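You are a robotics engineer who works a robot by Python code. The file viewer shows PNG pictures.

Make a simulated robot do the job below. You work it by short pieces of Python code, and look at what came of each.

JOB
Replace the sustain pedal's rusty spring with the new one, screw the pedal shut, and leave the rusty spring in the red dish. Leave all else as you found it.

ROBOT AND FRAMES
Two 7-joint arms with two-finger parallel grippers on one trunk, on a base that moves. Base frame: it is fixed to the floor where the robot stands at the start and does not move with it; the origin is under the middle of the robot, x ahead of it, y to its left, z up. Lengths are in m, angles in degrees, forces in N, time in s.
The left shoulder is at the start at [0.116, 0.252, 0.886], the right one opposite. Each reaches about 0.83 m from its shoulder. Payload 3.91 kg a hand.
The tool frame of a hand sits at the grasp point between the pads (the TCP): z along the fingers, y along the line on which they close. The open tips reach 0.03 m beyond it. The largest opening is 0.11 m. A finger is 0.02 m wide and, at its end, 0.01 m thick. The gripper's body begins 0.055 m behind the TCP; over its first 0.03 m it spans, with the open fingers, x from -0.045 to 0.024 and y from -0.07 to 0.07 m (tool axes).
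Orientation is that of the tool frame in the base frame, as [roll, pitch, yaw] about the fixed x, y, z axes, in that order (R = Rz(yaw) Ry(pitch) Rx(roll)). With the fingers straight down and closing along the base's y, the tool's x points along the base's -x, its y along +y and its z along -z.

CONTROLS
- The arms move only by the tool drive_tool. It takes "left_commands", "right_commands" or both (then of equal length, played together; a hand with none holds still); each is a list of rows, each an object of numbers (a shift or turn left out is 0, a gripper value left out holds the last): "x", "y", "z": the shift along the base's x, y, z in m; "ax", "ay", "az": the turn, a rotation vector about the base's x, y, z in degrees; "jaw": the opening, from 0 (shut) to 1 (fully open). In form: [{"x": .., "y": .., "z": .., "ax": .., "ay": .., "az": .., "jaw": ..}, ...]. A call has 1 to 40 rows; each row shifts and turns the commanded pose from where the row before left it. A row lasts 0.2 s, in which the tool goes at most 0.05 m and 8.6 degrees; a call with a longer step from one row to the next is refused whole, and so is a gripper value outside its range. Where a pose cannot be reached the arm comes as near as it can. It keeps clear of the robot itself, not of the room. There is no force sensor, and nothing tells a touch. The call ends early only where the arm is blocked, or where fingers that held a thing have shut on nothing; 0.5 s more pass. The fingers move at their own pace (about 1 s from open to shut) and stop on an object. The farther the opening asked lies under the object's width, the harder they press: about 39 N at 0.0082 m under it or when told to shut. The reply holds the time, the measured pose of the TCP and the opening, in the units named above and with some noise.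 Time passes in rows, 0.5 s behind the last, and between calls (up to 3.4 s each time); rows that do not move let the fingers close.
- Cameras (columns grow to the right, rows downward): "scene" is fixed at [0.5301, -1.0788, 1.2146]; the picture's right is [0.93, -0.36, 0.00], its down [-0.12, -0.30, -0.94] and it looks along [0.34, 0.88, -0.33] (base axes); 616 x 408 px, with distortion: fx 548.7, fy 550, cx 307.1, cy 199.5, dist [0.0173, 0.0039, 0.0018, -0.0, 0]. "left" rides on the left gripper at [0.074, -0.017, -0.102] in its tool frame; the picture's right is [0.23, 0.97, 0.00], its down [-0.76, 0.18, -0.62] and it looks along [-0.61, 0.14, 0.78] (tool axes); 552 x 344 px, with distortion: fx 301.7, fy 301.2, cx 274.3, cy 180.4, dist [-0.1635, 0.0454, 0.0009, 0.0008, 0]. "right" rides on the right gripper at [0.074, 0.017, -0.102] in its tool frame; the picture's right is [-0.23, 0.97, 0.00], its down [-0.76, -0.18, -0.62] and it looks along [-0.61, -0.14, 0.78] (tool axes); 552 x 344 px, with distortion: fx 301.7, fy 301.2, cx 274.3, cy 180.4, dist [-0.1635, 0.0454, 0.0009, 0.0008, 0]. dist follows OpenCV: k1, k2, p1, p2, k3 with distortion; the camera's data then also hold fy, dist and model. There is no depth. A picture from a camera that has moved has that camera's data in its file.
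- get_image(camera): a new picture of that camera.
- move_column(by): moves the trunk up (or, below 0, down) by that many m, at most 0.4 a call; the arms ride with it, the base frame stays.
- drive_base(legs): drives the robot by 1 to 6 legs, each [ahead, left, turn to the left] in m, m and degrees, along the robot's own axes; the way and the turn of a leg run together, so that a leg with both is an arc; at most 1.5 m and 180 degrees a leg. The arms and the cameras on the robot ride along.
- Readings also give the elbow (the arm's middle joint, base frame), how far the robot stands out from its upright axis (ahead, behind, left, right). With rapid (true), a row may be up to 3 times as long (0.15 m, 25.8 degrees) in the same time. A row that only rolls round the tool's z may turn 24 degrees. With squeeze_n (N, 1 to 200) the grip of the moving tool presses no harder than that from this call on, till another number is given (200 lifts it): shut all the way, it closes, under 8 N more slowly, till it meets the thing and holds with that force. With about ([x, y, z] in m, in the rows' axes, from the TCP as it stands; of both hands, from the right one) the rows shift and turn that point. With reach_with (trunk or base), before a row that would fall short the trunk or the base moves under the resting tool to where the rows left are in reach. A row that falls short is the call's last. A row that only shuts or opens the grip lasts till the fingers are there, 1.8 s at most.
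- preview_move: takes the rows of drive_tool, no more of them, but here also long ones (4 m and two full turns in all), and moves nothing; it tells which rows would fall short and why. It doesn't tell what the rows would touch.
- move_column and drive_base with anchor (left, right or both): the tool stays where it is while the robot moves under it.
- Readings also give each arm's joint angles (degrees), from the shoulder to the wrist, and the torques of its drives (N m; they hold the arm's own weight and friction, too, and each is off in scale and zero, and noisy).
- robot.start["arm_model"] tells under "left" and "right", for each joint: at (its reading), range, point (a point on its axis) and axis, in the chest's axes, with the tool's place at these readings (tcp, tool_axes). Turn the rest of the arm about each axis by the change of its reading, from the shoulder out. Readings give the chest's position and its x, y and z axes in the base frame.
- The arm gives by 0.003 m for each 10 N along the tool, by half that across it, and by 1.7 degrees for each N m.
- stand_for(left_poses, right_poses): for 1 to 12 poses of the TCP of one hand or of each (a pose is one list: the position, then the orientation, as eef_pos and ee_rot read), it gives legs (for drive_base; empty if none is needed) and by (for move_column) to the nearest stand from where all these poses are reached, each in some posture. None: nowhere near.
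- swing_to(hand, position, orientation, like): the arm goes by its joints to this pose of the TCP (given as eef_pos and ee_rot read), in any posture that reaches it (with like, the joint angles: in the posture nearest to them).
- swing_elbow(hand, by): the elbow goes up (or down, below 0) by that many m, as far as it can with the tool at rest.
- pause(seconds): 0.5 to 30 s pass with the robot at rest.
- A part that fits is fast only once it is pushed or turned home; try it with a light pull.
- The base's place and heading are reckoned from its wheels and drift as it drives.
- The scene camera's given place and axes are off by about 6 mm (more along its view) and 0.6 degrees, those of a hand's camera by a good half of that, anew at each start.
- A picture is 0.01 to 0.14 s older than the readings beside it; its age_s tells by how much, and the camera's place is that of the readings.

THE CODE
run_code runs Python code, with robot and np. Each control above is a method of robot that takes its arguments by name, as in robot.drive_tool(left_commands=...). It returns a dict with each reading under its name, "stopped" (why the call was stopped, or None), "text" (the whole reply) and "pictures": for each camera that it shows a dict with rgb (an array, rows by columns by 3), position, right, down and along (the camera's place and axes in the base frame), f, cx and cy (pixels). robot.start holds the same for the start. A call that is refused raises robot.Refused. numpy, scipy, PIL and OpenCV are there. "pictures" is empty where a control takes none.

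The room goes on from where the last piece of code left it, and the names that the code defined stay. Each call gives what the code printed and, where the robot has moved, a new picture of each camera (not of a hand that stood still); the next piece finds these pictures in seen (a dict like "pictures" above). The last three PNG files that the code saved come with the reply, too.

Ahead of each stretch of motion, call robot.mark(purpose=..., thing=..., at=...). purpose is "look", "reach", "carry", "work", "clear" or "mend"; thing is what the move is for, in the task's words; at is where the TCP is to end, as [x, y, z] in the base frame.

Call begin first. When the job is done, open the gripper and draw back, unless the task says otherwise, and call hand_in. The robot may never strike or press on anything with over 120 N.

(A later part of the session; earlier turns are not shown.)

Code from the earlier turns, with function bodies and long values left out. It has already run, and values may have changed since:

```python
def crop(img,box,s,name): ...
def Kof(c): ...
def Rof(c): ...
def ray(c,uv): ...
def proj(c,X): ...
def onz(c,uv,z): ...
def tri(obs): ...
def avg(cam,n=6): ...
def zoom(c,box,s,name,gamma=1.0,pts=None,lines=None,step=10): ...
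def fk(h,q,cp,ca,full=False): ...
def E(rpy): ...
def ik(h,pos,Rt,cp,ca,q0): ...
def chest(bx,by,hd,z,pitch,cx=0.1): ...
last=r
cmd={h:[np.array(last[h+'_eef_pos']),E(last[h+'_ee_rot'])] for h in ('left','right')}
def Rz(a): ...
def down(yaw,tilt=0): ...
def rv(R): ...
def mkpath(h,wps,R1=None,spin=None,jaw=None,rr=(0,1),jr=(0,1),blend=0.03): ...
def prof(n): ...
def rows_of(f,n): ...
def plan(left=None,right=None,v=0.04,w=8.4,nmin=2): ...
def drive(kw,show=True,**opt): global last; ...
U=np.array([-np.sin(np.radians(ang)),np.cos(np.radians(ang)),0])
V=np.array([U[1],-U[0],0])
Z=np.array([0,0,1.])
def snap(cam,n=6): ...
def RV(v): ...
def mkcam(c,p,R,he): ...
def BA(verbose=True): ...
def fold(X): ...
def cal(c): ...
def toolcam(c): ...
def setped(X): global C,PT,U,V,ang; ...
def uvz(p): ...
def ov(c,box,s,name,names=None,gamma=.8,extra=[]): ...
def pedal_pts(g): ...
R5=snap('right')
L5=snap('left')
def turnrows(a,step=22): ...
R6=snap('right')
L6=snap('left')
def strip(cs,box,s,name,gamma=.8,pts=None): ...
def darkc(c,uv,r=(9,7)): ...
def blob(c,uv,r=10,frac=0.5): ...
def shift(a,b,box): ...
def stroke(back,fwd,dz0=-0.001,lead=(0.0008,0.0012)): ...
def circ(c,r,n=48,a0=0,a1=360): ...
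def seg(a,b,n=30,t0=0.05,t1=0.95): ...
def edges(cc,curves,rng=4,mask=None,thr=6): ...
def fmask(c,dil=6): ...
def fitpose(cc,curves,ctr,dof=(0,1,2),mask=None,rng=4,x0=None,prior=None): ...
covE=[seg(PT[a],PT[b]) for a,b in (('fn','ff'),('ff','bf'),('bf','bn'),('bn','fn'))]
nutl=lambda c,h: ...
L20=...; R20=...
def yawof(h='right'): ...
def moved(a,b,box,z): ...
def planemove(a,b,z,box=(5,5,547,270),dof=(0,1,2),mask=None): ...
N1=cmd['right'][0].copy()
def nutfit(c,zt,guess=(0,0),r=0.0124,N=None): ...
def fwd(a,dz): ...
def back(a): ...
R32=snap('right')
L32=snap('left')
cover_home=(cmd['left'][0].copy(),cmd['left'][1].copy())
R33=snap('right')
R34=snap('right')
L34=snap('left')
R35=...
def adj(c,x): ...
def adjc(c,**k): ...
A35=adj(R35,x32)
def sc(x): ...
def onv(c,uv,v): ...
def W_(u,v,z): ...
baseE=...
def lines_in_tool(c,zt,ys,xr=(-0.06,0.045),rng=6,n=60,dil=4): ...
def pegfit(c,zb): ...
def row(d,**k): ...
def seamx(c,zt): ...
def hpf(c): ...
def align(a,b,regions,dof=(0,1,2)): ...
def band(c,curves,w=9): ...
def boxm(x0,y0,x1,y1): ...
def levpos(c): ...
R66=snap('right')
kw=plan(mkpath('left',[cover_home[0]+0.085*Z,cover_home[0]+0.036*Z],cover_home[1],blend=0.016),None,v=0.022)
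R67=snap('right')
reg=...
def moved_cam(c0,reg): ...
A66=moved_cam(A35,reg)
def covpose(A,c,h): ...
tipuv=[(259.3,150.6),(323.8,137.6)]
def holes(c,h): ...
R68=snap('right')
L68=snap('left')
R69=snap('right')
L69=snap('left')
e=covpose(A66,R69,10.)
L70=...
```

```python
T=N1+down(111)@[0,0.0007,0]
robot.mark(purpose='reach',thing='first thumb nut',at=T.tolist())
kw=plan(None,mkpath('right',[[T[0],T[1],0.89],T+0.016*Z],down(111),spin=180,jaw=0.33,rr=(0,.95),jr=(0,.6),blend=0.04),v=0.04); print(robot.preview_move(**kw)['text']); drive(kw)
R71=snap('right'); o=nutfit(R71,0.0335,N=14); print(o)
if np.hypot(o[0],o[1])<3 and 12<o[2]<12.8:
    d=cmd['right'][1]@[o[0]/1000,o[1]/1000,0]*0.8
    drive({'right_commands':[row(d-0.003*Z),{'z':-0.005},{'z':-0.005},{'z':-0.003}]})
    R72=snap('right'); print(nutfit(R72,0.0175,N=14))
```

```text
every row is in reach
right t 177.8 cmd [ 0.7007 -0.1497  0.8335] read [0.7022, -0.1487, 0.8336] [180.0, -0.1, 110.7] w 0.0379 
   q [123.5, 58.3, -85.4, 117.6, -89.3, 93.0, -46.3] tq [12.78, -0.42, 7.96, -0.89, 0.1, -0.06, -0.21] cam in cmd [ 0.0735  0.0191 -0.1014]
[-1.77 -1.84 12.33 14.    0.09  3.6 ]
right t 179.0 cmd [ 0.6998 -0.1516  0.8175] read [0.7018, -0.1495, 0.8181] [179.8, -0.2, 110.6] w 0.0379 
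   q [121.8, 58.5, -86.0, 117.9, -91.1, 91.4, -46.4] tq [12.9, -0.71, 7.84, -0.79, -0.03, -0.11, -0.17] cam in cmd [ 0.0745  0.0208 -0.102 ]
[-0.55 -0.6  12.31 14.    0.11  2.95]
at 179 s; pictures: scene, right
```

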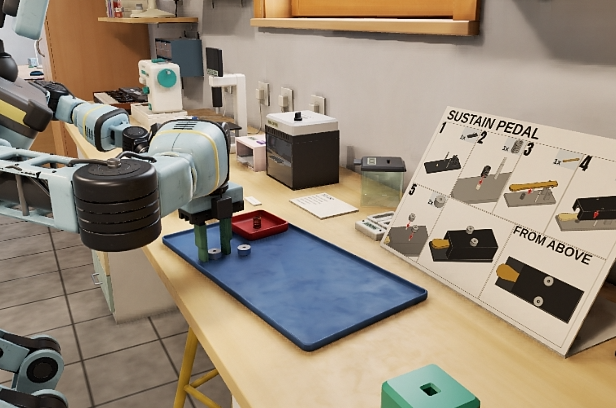

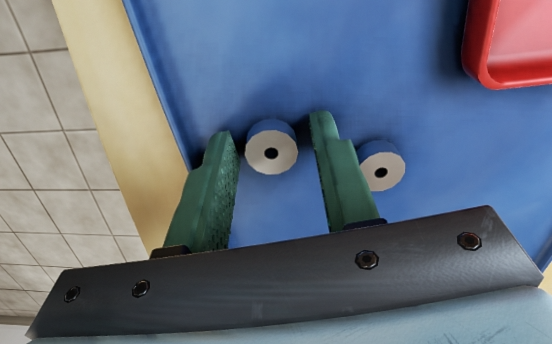

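```python
d=cmd['right'][1]@[-0.0004,-0.0004,0]
drive({'right_commands':[row(d,jaw=0.27),{'jaw':0.0}]},squeeze_n=30)
R73=snap('right'); o=nutfit(R73,0.0175,N=14); print(o)
if 0.0215<last['right_gripper_width']<0.024:
    RN=down(246); T=W_(0,-27.5,0)+[-0.0005,-0.0003,0]-RN@[o[0]/1000,o[1]/1000,0]; T[2]=0.8865; p0=cmd['right'][0].copy()
    robot.mark(purpose='carry',thing='first thumb nut',at=[T[0],T[1],0.8705])
    kw=plan(None,mkpath('right',[[p0[0],p0[1],0.895],[T[0],T[1],0.925],T],RN,spin=135,rr=(0.05,.9),blend=0.03),v=0.04); print(robot.preview_move(**kw)['text']); drive(kw)
    R74=snap('right');L74=snap('left')
    print(nutfit(R74,0.0175,N=14),fitpose(cal(R74),covE,C,mask=fmask(R74)))
    def nutrel(c,zt):
        """nut's underside centre in the cover's frame, and the tool's lean"""
        x=fitpose(cal(c),covE,C,mask=fmask(c),dof=range(6),rng=5,prior=[8,8,8,.8,.8,.8])[0]; o=nutfit(c,zt,N=14)
        p=c['cmd'][0]+c['cmd'][1]@[o[0]/1000,o[1]/1000,zt+0.0147]; p=RV(x[3:]).T@(p-C-x[:3]/1000)+C
        d=(p-C)*1000; return np.r_[d@U,d@V,d[2],x[3:]].round(2)
    for n,zt in (('R8',.0183),('R11',.0187),('R13',.0188),('R15',.0185),('R18',.018),('R19',.018),('R20',.018),('R26',.0179),('R27',.0179),('R28',.0179),('R29',.0179),('R74',.0175)): print(n,nutrel(globals()[n],zt))
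    strip([L20,L74],(300,0,400,60),7,'b.png',.6);strip([R20,R74],(220,85,330,195),6,'a.png')
```

```text
right t 180.0 cmd [ 0.6996 -0.1521  0.8175] read [0.7014, -0.1495, 0.8181] [179.8, -0.2, 110.7] w 0.0224 
   q [121.8, 58.6, -86.0, 118.0, -91.1, 91.4, -46.3] tq [13.08, -0.23, 8.13, 0.0, 0.04, -0.05, -0.11] cam in cmd [ 0.075   0.0207 -0.1021]
[-0.69  0.15 12.29 14.    0.11  3.18]
every row is in reach
right t 184.9 cmd [0.6841 0.184  0.8865] read [0.6847, 0.1859, 0.8854] [179.8, -0.2, -114.3] w 0.0223 
   q [127.9, 2.1, -81.7, 85.5, -87.8, 98.7, -156.9] tq [17.72, -0.82, 8.16, -1.02, 0.08, 0.09, -0.21] cam in cmd [ 0.0732  0.0167 -0.1019]
[-0.74  0.2  12.37 14.    0.13  2.61] (array([ 0.08, -0.66,  0.95,  0.  ,  0.  ,  0.  ]), 84, 0.2)
R8 [  0.25 -27.2    0.34  -0.18  -0.29  -0.35]
R11 [  0.14 -27.46   1.68  -0.15  -0.32  -0.25]
R13 [  0.   -27.57   2.93  -0.2   -0.34   0.03]
R15 [  0.1  -27.22   4.78   0.07  -0.5   -0.27]
R18 [ -0.06 -28.38   5.86  -0.11  -0.25  -0.14]
R19 [ -0.03 -28.38   9.42  -0.12  -0.32  -0.15]
R20 [ -0.28 -28.46  14.26   0.03  -0.45   0.09]
R26 [ 0.01 28.6   2.38 -0.44 -0.17  0.31]
R27 [ 0.28 27.37  3.81 -1.17  4.54  0.28]
R28 [-0.06 28.68  5.52 -0.01  0.09  0.06]
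R29 [-1.96 29.02 14.22 -1.26 -0.56  0.38]
R74 [  0.57 -27.51  18.14   0.01  -0.5    0.34]
at 185 s; pictures: scene, right, b.png, a.png
```

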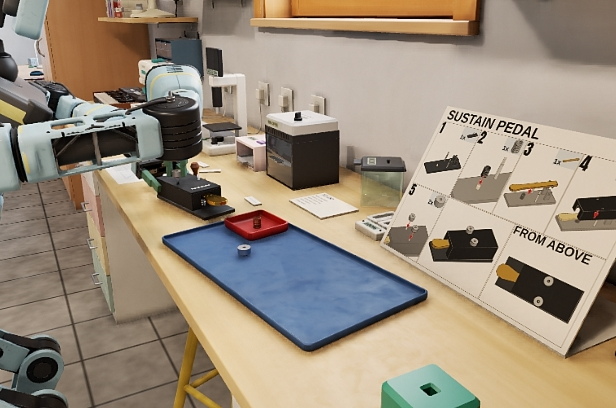

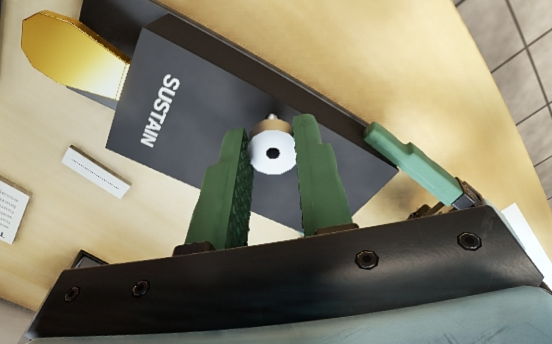

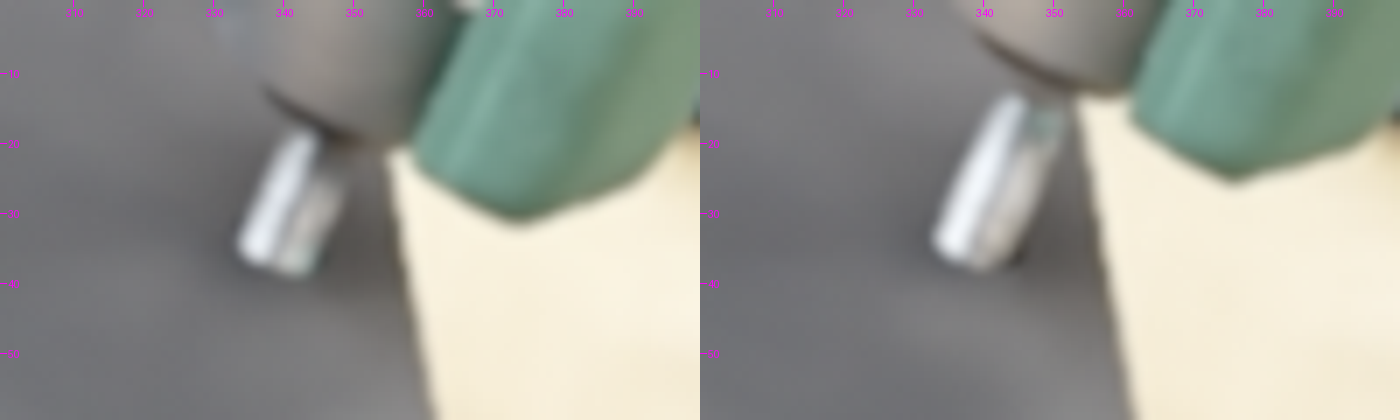

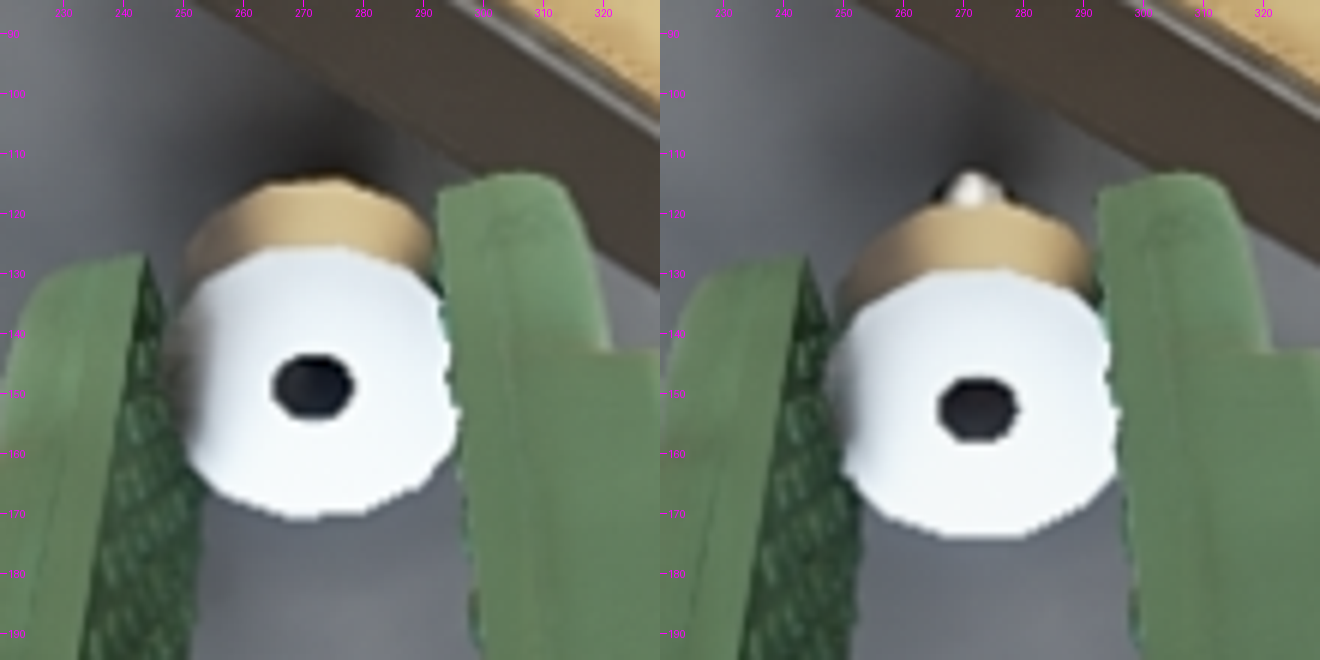

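```python
t0=np.array(last['right_joint torques'])
drive({'right_commands':[row(-0.0003*U+0.0002*V-0.001*Z),{'z':-0.0015},{'z':-0.0015},{'z':-0.0015,'az':-2.},{'z':-0.0015,'az':-3.},{'z':-0.0015,'az':-3.}]})
R75=snap('right');L75=snap('left'); e=nutrel(R75,.0175); print(e,nutfit(R75,0.0175,N=14),np.array(last['right_joint torques'])-t0)
R76,L76=R75,L75
if e[2]<10.8:
    dz=(e[2]-3+0.8)/1000
    drive({'right_commands':[{'z':-dz/5,'az':-3.}]*5})
    R76=snap('right');L76=snap('left'); print(nutrel(R76,.0175),nutfit(R76,0.0175,N=14),np.array(last['right_joint torques'])-t0)
strip([L75,L76],(300,0,400,60),7,'b.png',.6);strip([R75,R76],(220,85,330,195),6,'a.png')
```

```text
right t 186.4 cmd [0.6844 0.1838 0.878 ] read [0.6849, 0.1857, 0.8774] [179.8, -0.3, -122.1] w 0.0223 
   q [128.0, 2.3, -83.2, 85.6, -87.5, 97.1, -149.2] tq [18.04, -0.7, 8.27, -1.86, -0.23, -0.36, -0.14] cam in cmd [ 0.0717  0.0156 -0.1012]
[  0.36 -26.74   9.8   -0.11  -0.52   0.2 ] [-0.72  0.15 12.4  14.    0.13  2.34] [ 0.32  0.12  0.11 -0.84 -0.31 -0.45  0.07]
right t 187.7 cmd [0.6844 0.1838 0.8704] read [0.6837, 0.1849, 0.8705] [179.8, -0.4, -137.1] w 0.0223 
   q [127.4, 2.4, -83.7, 85.8, -87.8, 96.6, -134.2] tq [15.84, 0.53, 7.09, -1.68, -0.47, -0.32, -0.12] cam in cmd [ 0.0719  0.0163 -0.1029]
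[  0.11 -27.26   3.65  -0.05  -0.51   0.1 ] [-0.71  0.17 12.41 14.    0.12  2.49] [-1.88  1.35 -1.07 -0.66 -0.55 -0.41  0.09]
at 188 s; pictures: scene, right, b.png, a.png
```

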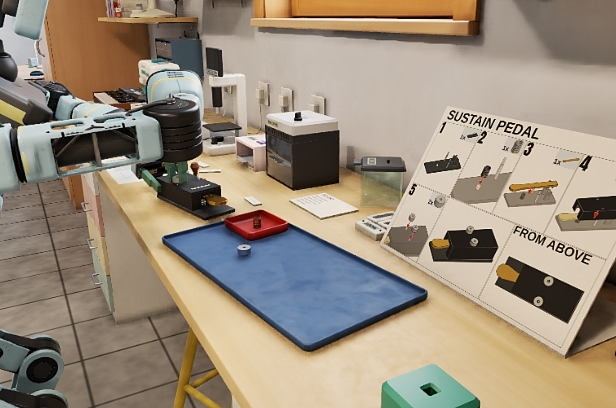

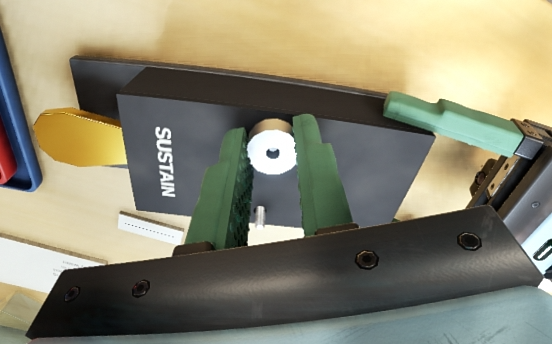

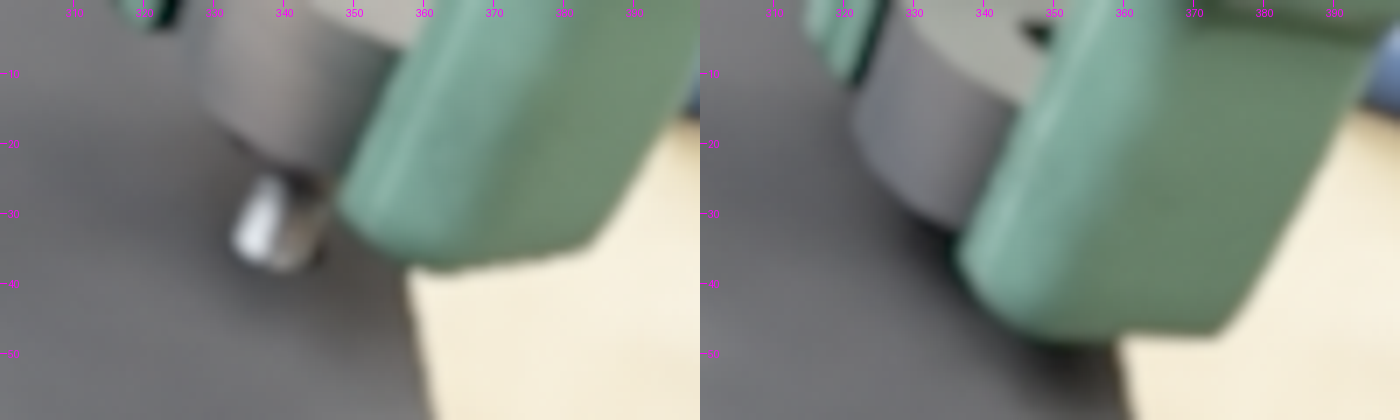

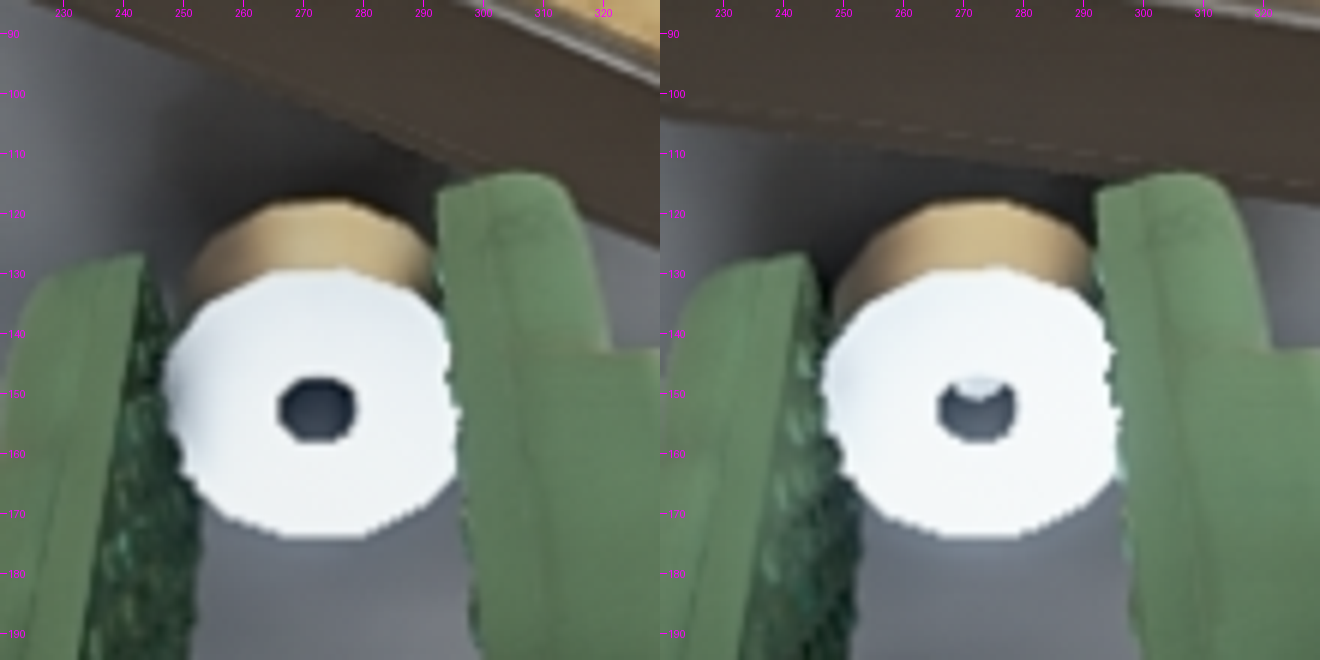

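```python
robot.mark(purpose='work',thing='first thumb nut (screw down)',at=[0.6846,0.1843,0.868])
rows=fwd(-308,-0.0003); rows[0].update(x=0.0001,y=0.0006)
drive({'right_commands':rows})
R77=snap('right');L77=snap('left'); b1=blob(L77,(351,7)); print(b1,nutfit(R77,0.0178,N=14))
R78,L78=R77,L77
if b1[1]>6.4 and not last['stopped']:
    drive({'right_commands':back(315)+fwd(-315,-0.0008)})
    R78=snap('right');L78=snap('left'); print(blob(L78,(351,8)),nutfit(R78,0.0178,N=14))
strip([L77,L78],(300,0,400,60),7,'b.png',.6);strip([R77,R78],(220,85,330,195),6,'a.png')
```

```text
right t 191.1 cmd [0.6845 0.1844 0.8701] read [0.6857, 0.1842, 0.871] [179.9, -0.4, -85.2] w 0.0223 
   q [139.0, 2.1, -97.7, 85.8, -75.5, 84.4, 172.2] tq [17.46, -0.11, 8.83, -3.89, -0.33, -0.86, -0.08] cam in cmd [ 0.0739  0.0156 -0.1024]
[349.585    6.6369  32.52  ] [-0.9   0.12 12.37 14.    0.11  3.38]
right t 198.7 cmd [0.6845 0.1844 0.8693] read [0.6845, 0.1868, 0.8691] [179.7, 0.2, -85.4] w 0.0223 
   q [138.2, 2.2, -97.1, 85.9, -76.3, 84.4, 172.7] tq [17.75, 1.78, 7.56, -3.61, -0.2, 0.13, -0.05] cam in cmd [ 0.0727  0.0163 -0.1005]
[348.9873   8.2618  31.6   ] [ 0.34  0.01 12.42 14.    0.15 -2.87]
at 199 s; pictures: scene, right, b.png, a.png
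```

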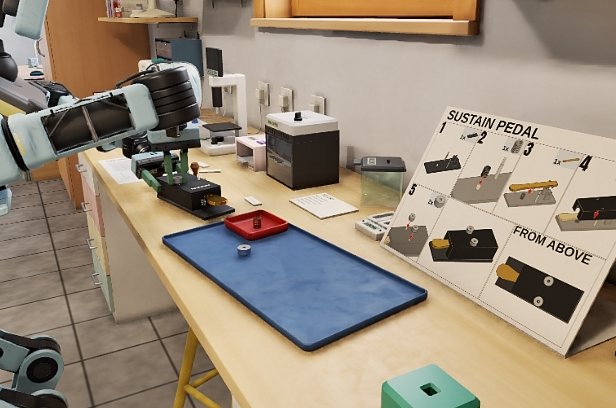

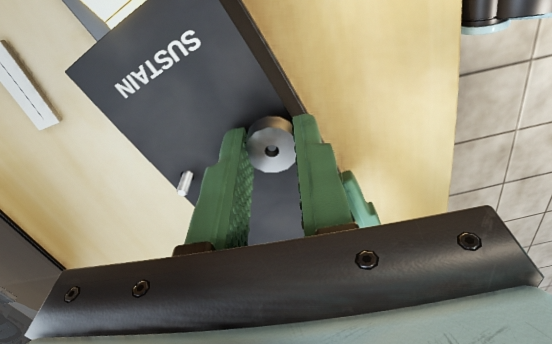

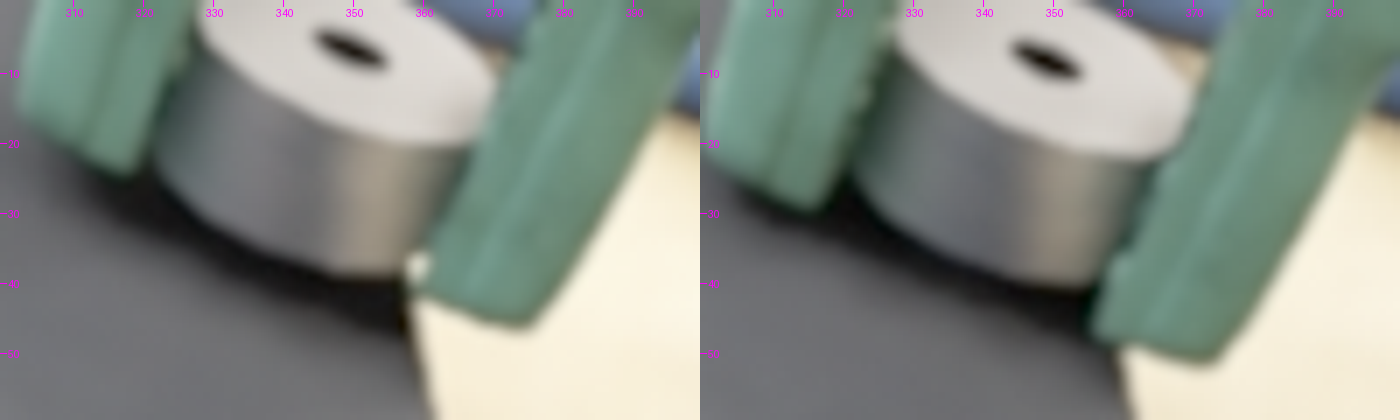

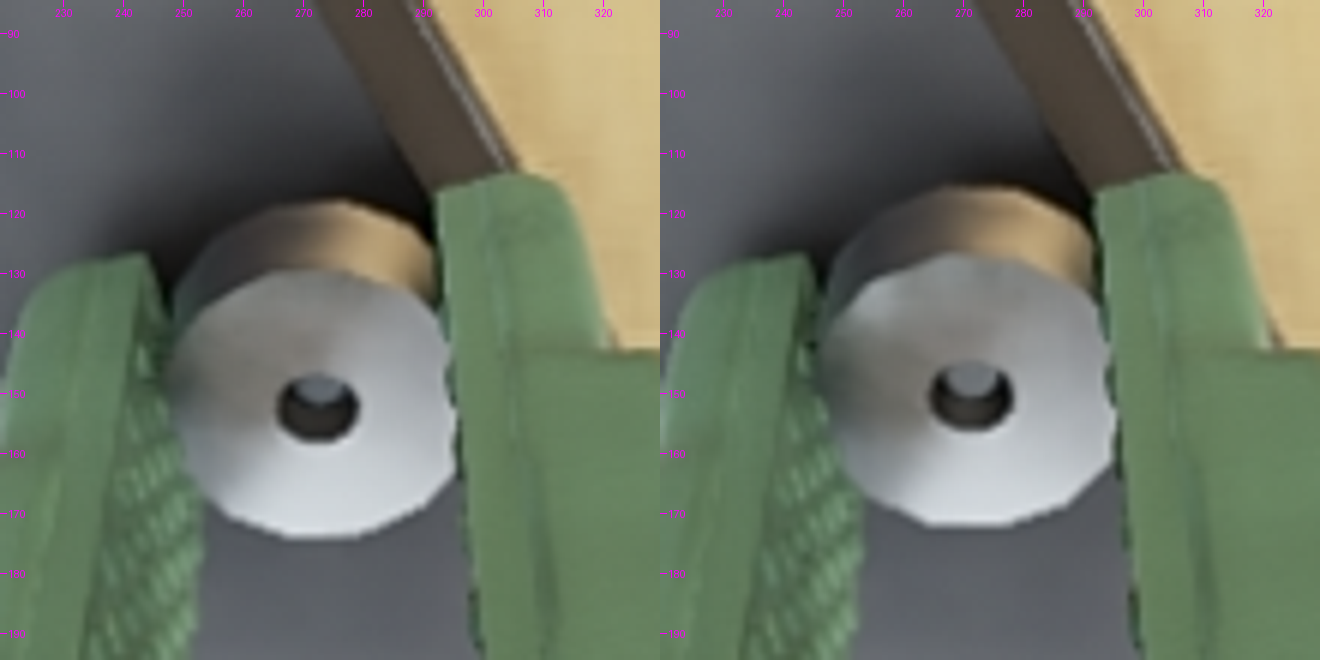

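```python
drive({'right_commands':back(315)+fwd(-305,-0.00085)})
R79=snap('right');L79=snap('left'); print(blob(L79,(349,9)),nutfit(R79,0.0178,N=14))
if not last['stopped']:
    drive({'right_commands':back(225)+fwd(-120,-0.0004)})
    R80=snap('right');L80=snap('left'); print(nutfit(R80,0.0178,N=14))
strip([L79,L80],(300,0,400,60),7,'b.png',.6);strip([R79,R80],(220,85,330,195),6,'a.png')
```

```text
right t 206.5 cmd [0.6845 0.1844 0.8685] read [0.6844, 0.1863, 0.8688] [179.9, 0.1, -75.3] w 0.0223 
   q [137.2, 2.4, -95.9, 86.0, -77.5, 85.5, 163.0] tq [17.99, 1.72, 7.36, -3.36, -0.29, 0.25, -0.15] cam in cmd [ 0.0721  0.0151 -0.1018]
[348.3923   9.5978  33.04  ] [  0.24   0.    12.35  14.     0.09 -10.93]
right t 211.8 cmd [0.6845 0.1844 0.8681] read [0.6848, 0.1846, 0.8687] [179.9, 0.0, 30.3] w 0.0223 
   q [133.2, 2.6, -91.0, 86.1, -82.0, 90.0, 58.2] tq [17.12, 0.23, 7.09, -2.36, -0.48, -0.51, -0.09] cam in cmd [ 0.0754  0.0169 -0.1018]
[ 0.09  0.17 12.27 14.    0.1  -4.48]
at 212 s; pictures: scene, right, b.png, a.png
```

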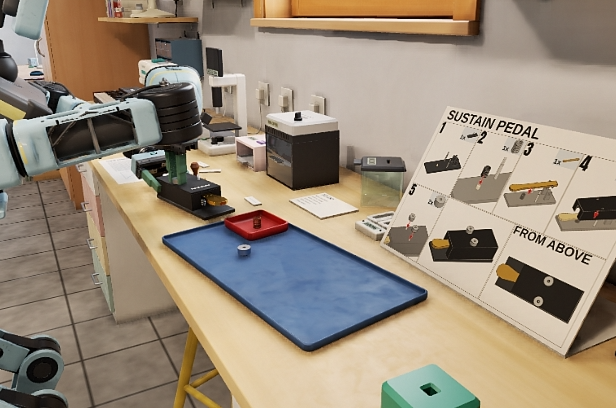

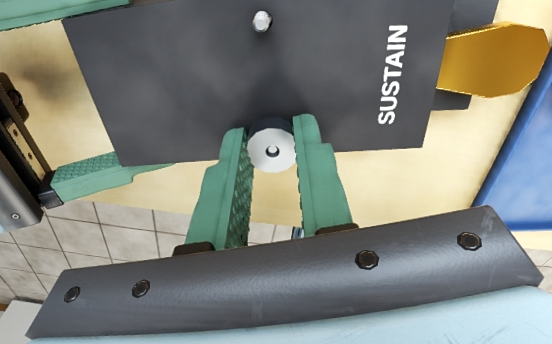

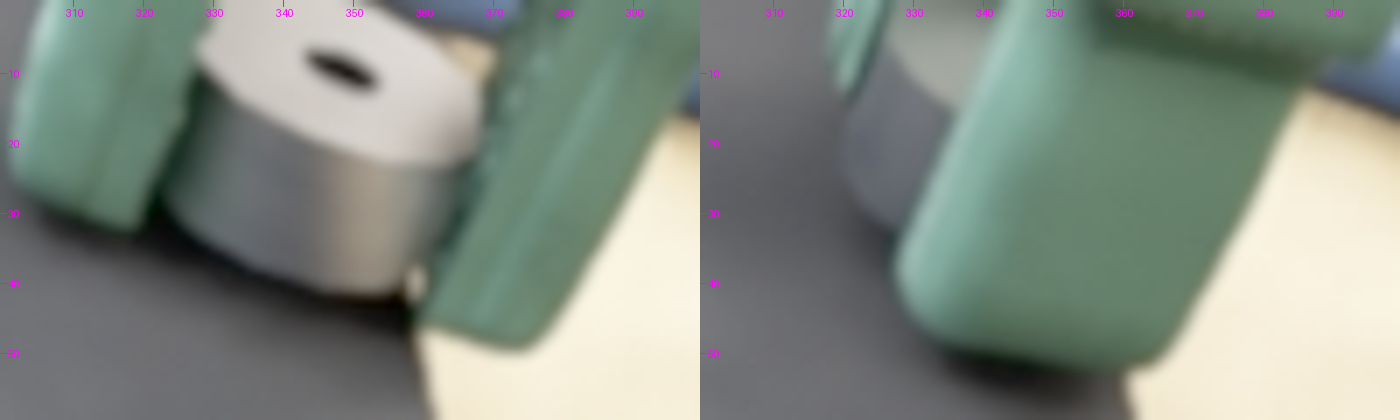

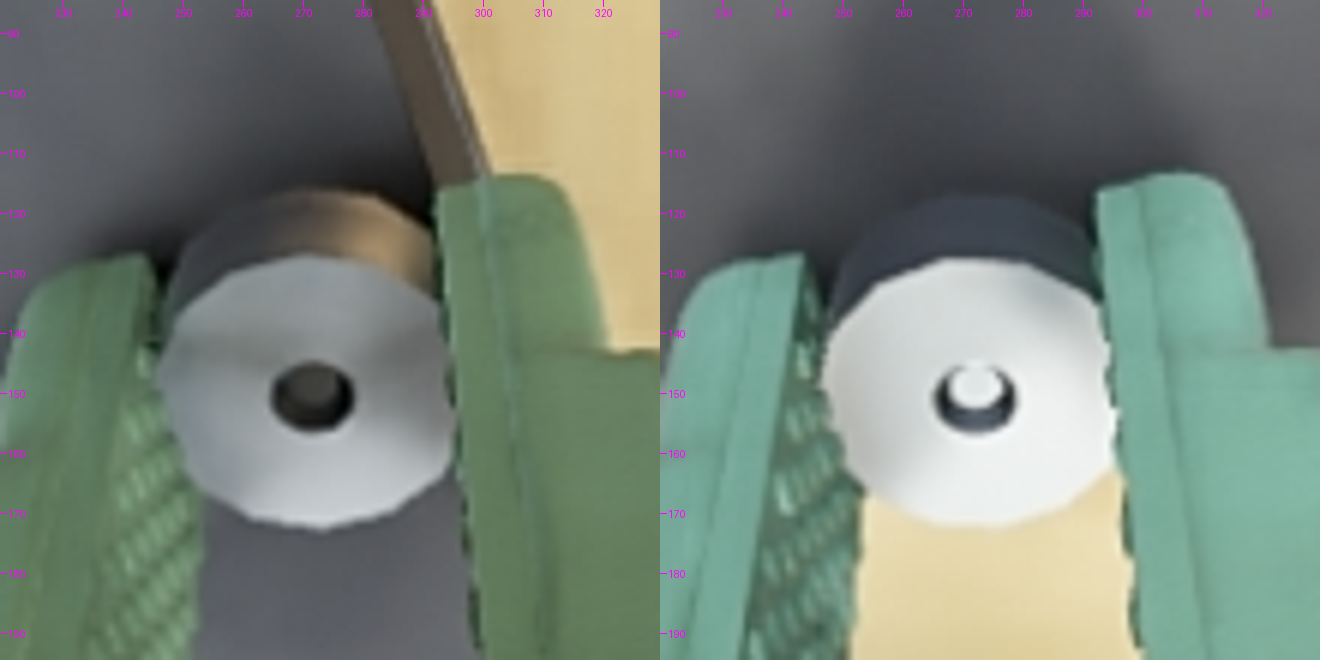

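```python
def tighten(ref,nmax,zt=0.0178,step=12):
    p0=nutfit(ref,zt,N=14)[5]
    for k in range(nmax):
        drive({'right_commands':[{'az':-step/3}]*3},show=False)
        c=snap('right'); o=nutfit(c,zt,N=14); slip=(o[5]-p0+8)%25.714-8
        print(k,'yaw',round(yawof(),1),last['right_ee_rot'],'slip',round(slip,1),o[:2],'w',last['right_gripper_width'],'tq',last['right_joint torques'][4:],'left',last['left_ee_rot'])
        if slip>3 or abs(last['right_joint torques'][6]+0.15)>0.35 or last['stopped']: break
    return c
R81=tighten(R80,7);L81=snap('left');print(blob(L81,(348,10)),shift(L70,L81,(110,2,160,20)),shift(L70,L81,(190,175,320,220)))
strip([L5,L81],(300,0,400,60),7,'b.png',.6);strip([R6,R81],(220,85,330,195),6,'a.png')
```

```text
0 yaw 18.0 [179.9, 0.0, 18.1] slip -0.6 [0.08 0.22] w 0.0223 tq [-0.47, -0.43, -0.11] left [-179.6, -70.1, -69.2]
1 yaw 6.0 [179.9, 0.1, 6.1] slip 1.0 [0.06 0.31] w 0.0223 tq [-0.74, -0.91, -0.09] left [-179.5, -70.2, -69.2]
2 yaw -6.0 [179.9, 0.0, -6.0] slip 1.6 [0.07 0.28] w 0.0223 tq [-0.38, -0.39, -0.03] left [-179.5, -70.4, -69.2]
3 yaw -18.0 [179.9, 0.0, -18.0] slip 1.1 [0.09 0.3 ] w 0.0223 tq [-0.54, -0.42, -0.09] left [-179.4, -70.3, -69.2]
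4 yaw -30.0 [179.9, 0.0, -30.0] slip 1.0 [0.07 0.2 ] w 0.0223 tq [-0.08, -0.61, 0.02] left [-179.4, -70.4, -69.4]
5 yaw -42.0 [179.9, 0.1, -41.9] slip 1.6 [0.08 0.2 ] w 0.0223 tq [-0.46, -0.39, -0.07] left [-179.3, -70.4, -69.4]
6 yaw -54.0 [179.9, 0.0, -53.8] slip 0.5 [0.04 0.18] w 0.0223 tq [0.01, -0.58, 0.08] left [-179.3, -70.5, -69.4]
[348.4874  10.6061  35.16  ] [-1.08 -0.02] [-0.21  0.03]
at 218 s; pictures: scene, right, b.png, a.png
```

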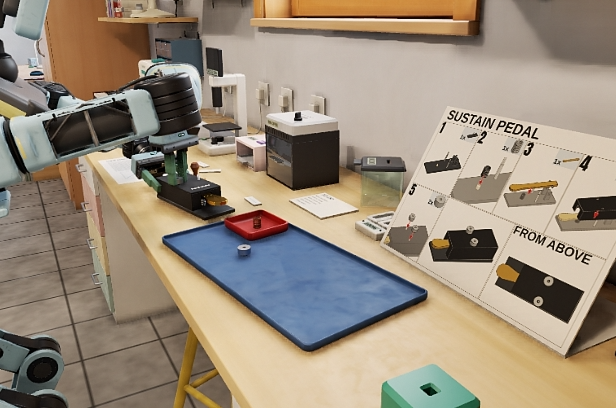

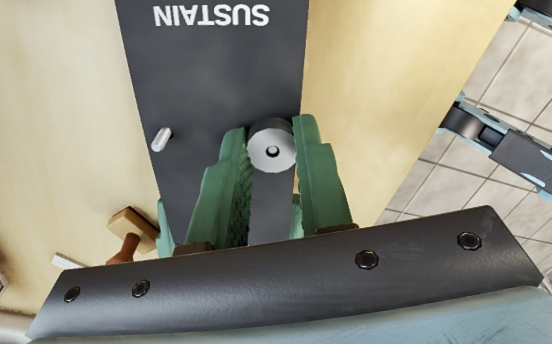

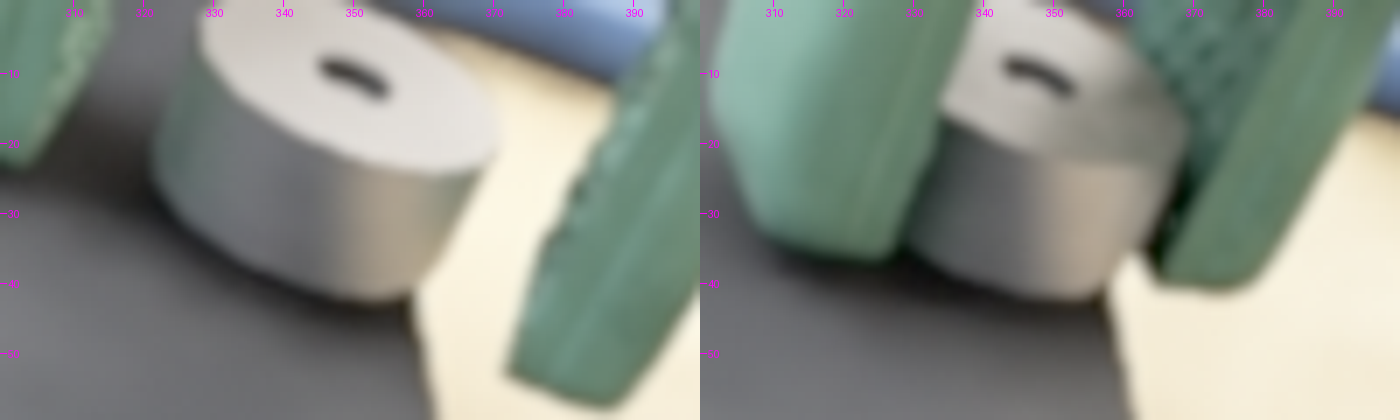

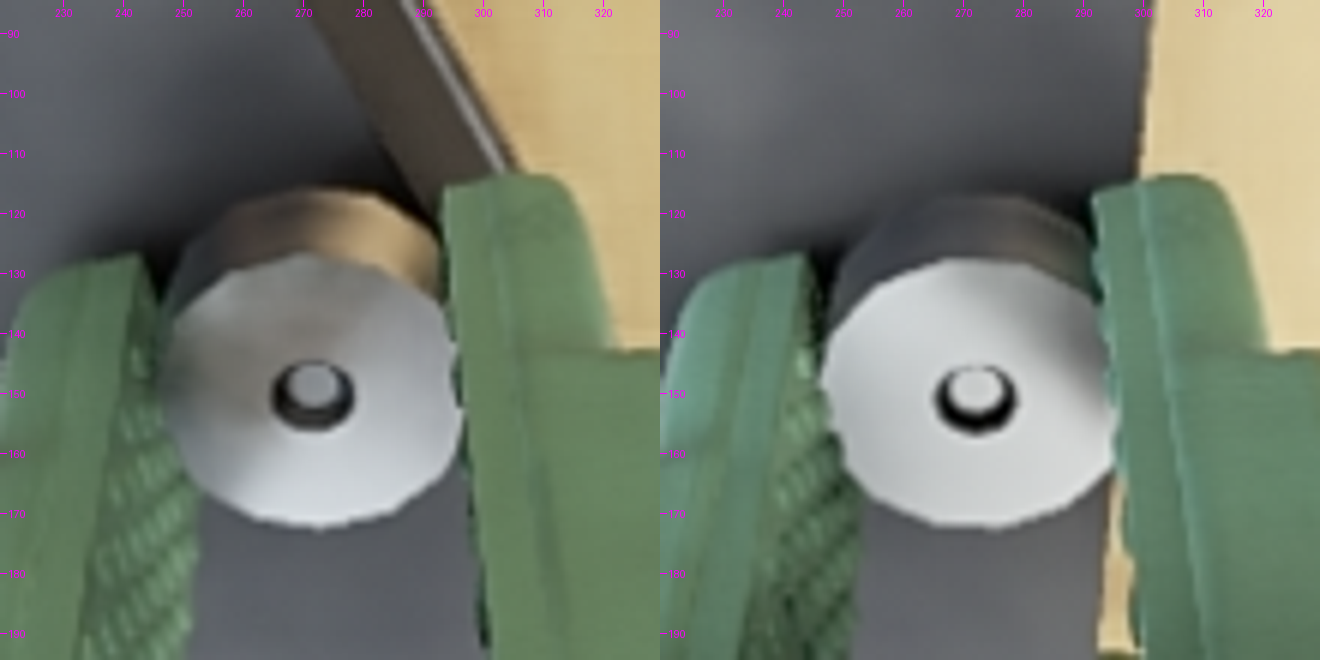

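```python
R82=tighten(R80,1,step=12);L82=snap('left');print(blob(L82,(348,10)),shift(L70,L82,(110,2,160,20)),shift(L70,L82,(190,175,320,220)))
print(last['right_joint torques'],last['left_joint torques'])
```

```text
0 yaw -66.0 [179.8, 0.1, -65.6] slip 0.8 [0.04 0.2 ] w 0.0223 tq [-0.46, -0.64, -0.01] left [-179.2, -70.4, -69.5]
[348.0148  10.2756  31.32  ] [-1.01  0.01] [-0.27  0.02]
[16.07, 0.77, 7.1, -3.27, -0.46, -0.64, -0.01] [11.93, -0.83, 5.77, 0.92, -0.15, -0.21, 0.21]
at 219 s; pictures: scene, right
```

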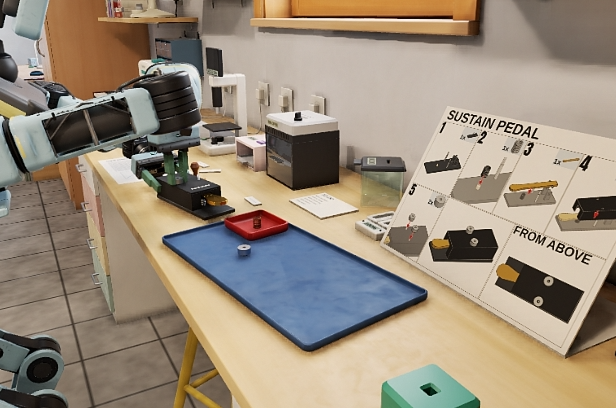

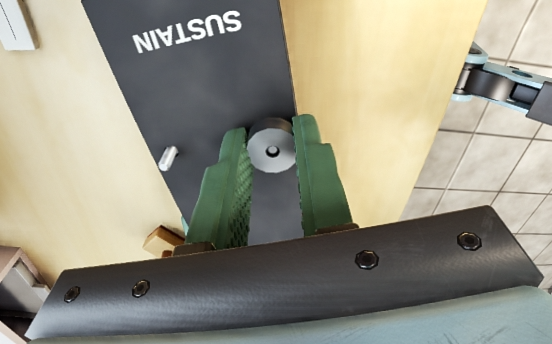

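```python
R83=tighten(R80,1,step=17);L83=snap('left');print(blob(L83,(348,10)),shift(L70,L83,(110,2,160,20)),shift(L70,L83,(190,175,320,220)))
print(last['right_joint angles'],last['right_joint torques'],last['left_joint torques'])
strip([R5,R6,R82,R83],(260,138,285,163),14,'a.png');strip([L5,L6,L82,L83],(335,0,365,25),12,'b.png',.8)
```

```text
0 yaw -83.0 [179.8, 0.0, -82.7] slip 0.7 [0.04 0.24] w 0.0223 tq [-0.13, 0.01, 0.1] left [-179.2, -70.4, -69.5]
[347.9096  10.149   31.52  ] [-0.89  0.11] [-0.19  0.  ]
[137.8, 2.5, -96.3, 86.1, -76.9, 85.2, 170.2] [15.72, 0.94, 6.24, -2.86, -0.13, 0.01, 0.1] [11.05, -1.13, 6.86, 0.47, 0.12, -0.33, -0.04]
at 220 s; pictures: scene, right, a.png, b.png
```

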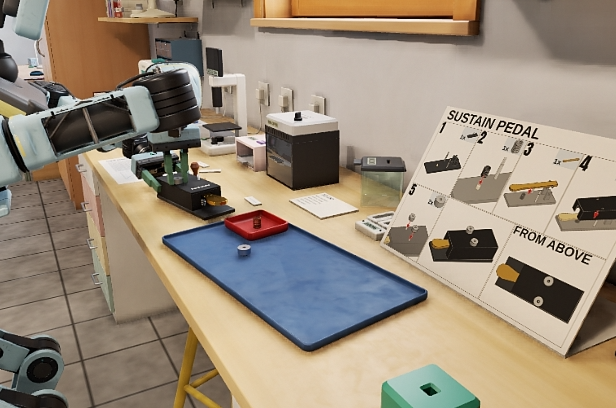

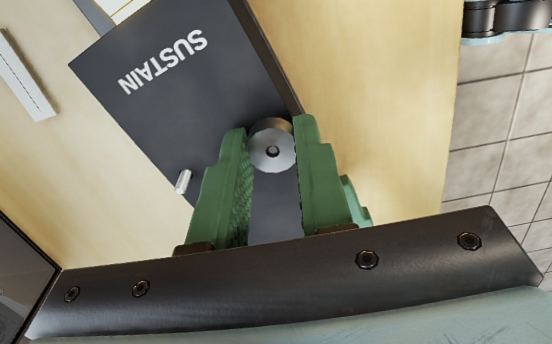

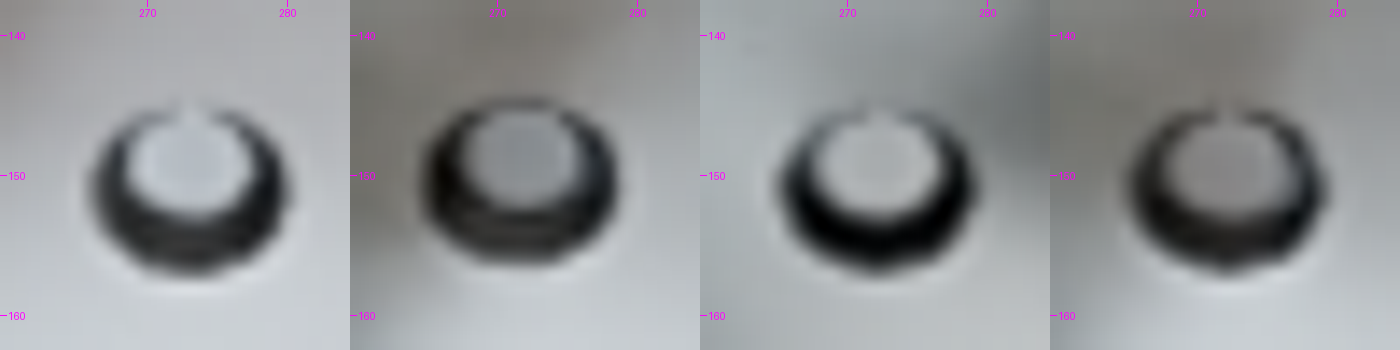

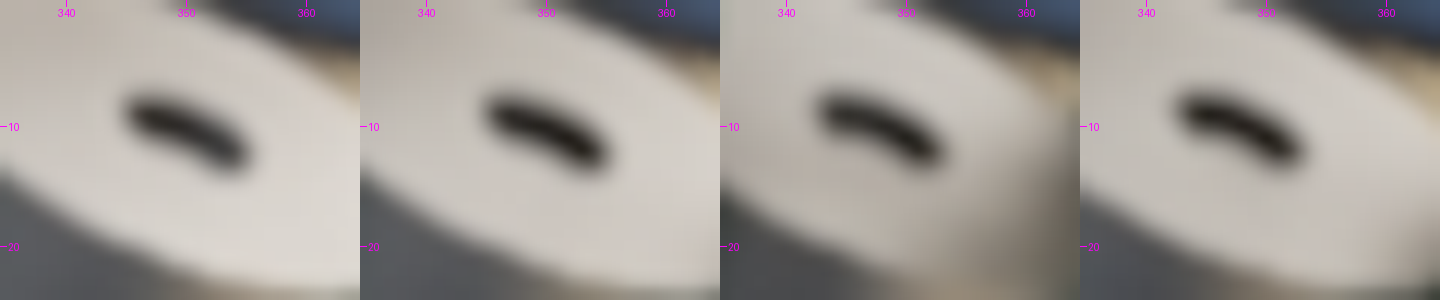

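```python
drive({'right_commands':back(90)})
R84=snap('right');L84=snap('left');print(nutfit(R84,0.0178,N=14))
R85=tighten(R84,3,step=16);L85=snap('left');print(blob(L85,(348,10)),shift(L70,L85,(110,2,160,20)),shift(L70,L85,(190,175,320,220)))
strip([R5,R83,R84,R85],(260,138,285,163),14,'a.png')
```

```text
right t 222.8 cmd [0.6845 0.1844 0.8681] read [0.6845, 0.186, 0.8685] [179.9, 0.1, 7.0] w 0.0224 
   q [133.9, 2.6, -92.0, 85.9, -81.1, 89.2, 81.1] tq [17.16, 0.55, 8.27, -1.47, 0.09, -0.16, -0.15] cam in cmd [ 0.077   0.0165 -0.1016]
[-0.51  0.18 12.34 14.    0.1   9.55]
0 yaw -9.0 [179.7, -0.1, -8.9] slip -1.0 [-0.5   0.22] w 0.0223 tq [-0.38, -0.34, 0.03] left [-179.2, -70.3, -69.6]
1 yaw -25.0 [179.7, 0.0, -24.7] slip -0.2 [-0.51  0.2 ] w 0.0223 tq [-0.35, -0.39, 0.12] left [-179.1, -70.3, -69.6]
2 yaw -41.0 [179.7, 0.0, -40.6] slip -0.3 [-0.5   0.15] w 0.0223 tq [0.04, -0.7, 0.09] left [-179.1, -70.3, -69.6]
[348.5204  10.436   25.12  ] [-1.4  -0.09] [-0.07 -0.13]
at 226 s; pictures: scene, right, a.png
```

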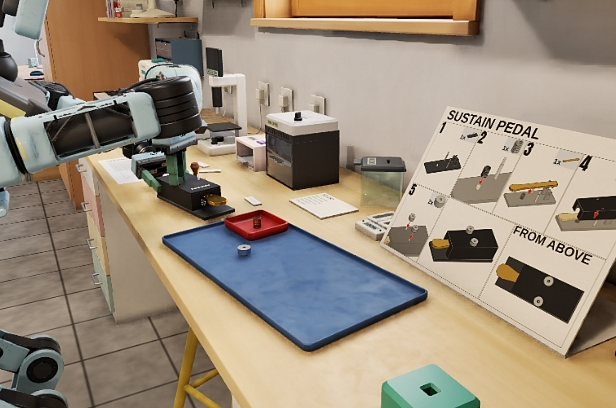

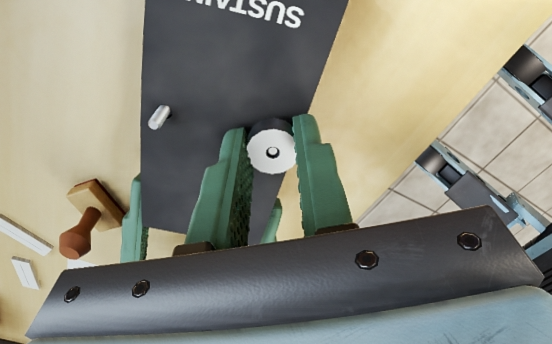

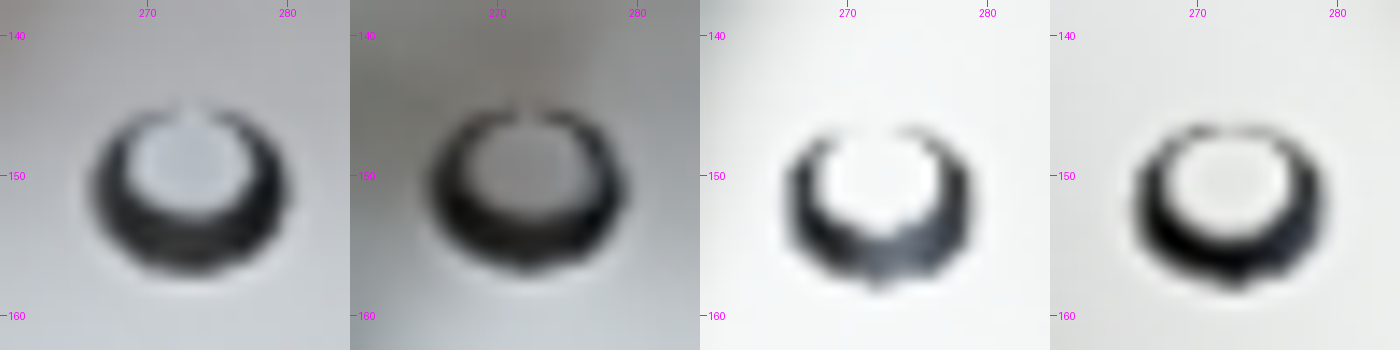

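```python
robot.mark(purpose='work',thing='first thumb nut (light pull)',at=(cmd['right'][0]+0.0025*Z).tolist())
t0=np.array(last['right_joint torques'])
drive({'right_commands':[{'z':0.0012},{'z':0.0013}]})
R86=snap('right');L86=snap('left');print(np.array(last['right_joint torques'])-t0,blob(L86,(348,10)),shift(L85,L86,(325,2,375,46)),shift(L70,L86,(110,2,160,20)))
strip([R85,R86],(260,138,285,163),14,'a.png');strip([L85,L86],(300,0,400,60),7,'b.png',.6)
```

```text
right t 226.1 cmd [0.6845 0.1844 0.8706] read [0.6843, 0.1859, 0.8683] [179.7, 0.0, -40.8] w 0.0223 
   q [135.4, 2.5, -93.8, 85.9, -79.4, 87.7, 128.6] tq [19.56, 2.28, 9.99, -3.03, -0.23, 0.2, -0.15] cam in cmd [ 0.0752  0.0141 -0.0987]
[ 2.9   2.38  1.73 -0.08 -0.27  0.9  -0.24] [348.4931  10.483   24.76  ] [-0.07  0.1 ] [-1.31 -0.05]
at 226 s; pictures: scene, a.png, b.png
```

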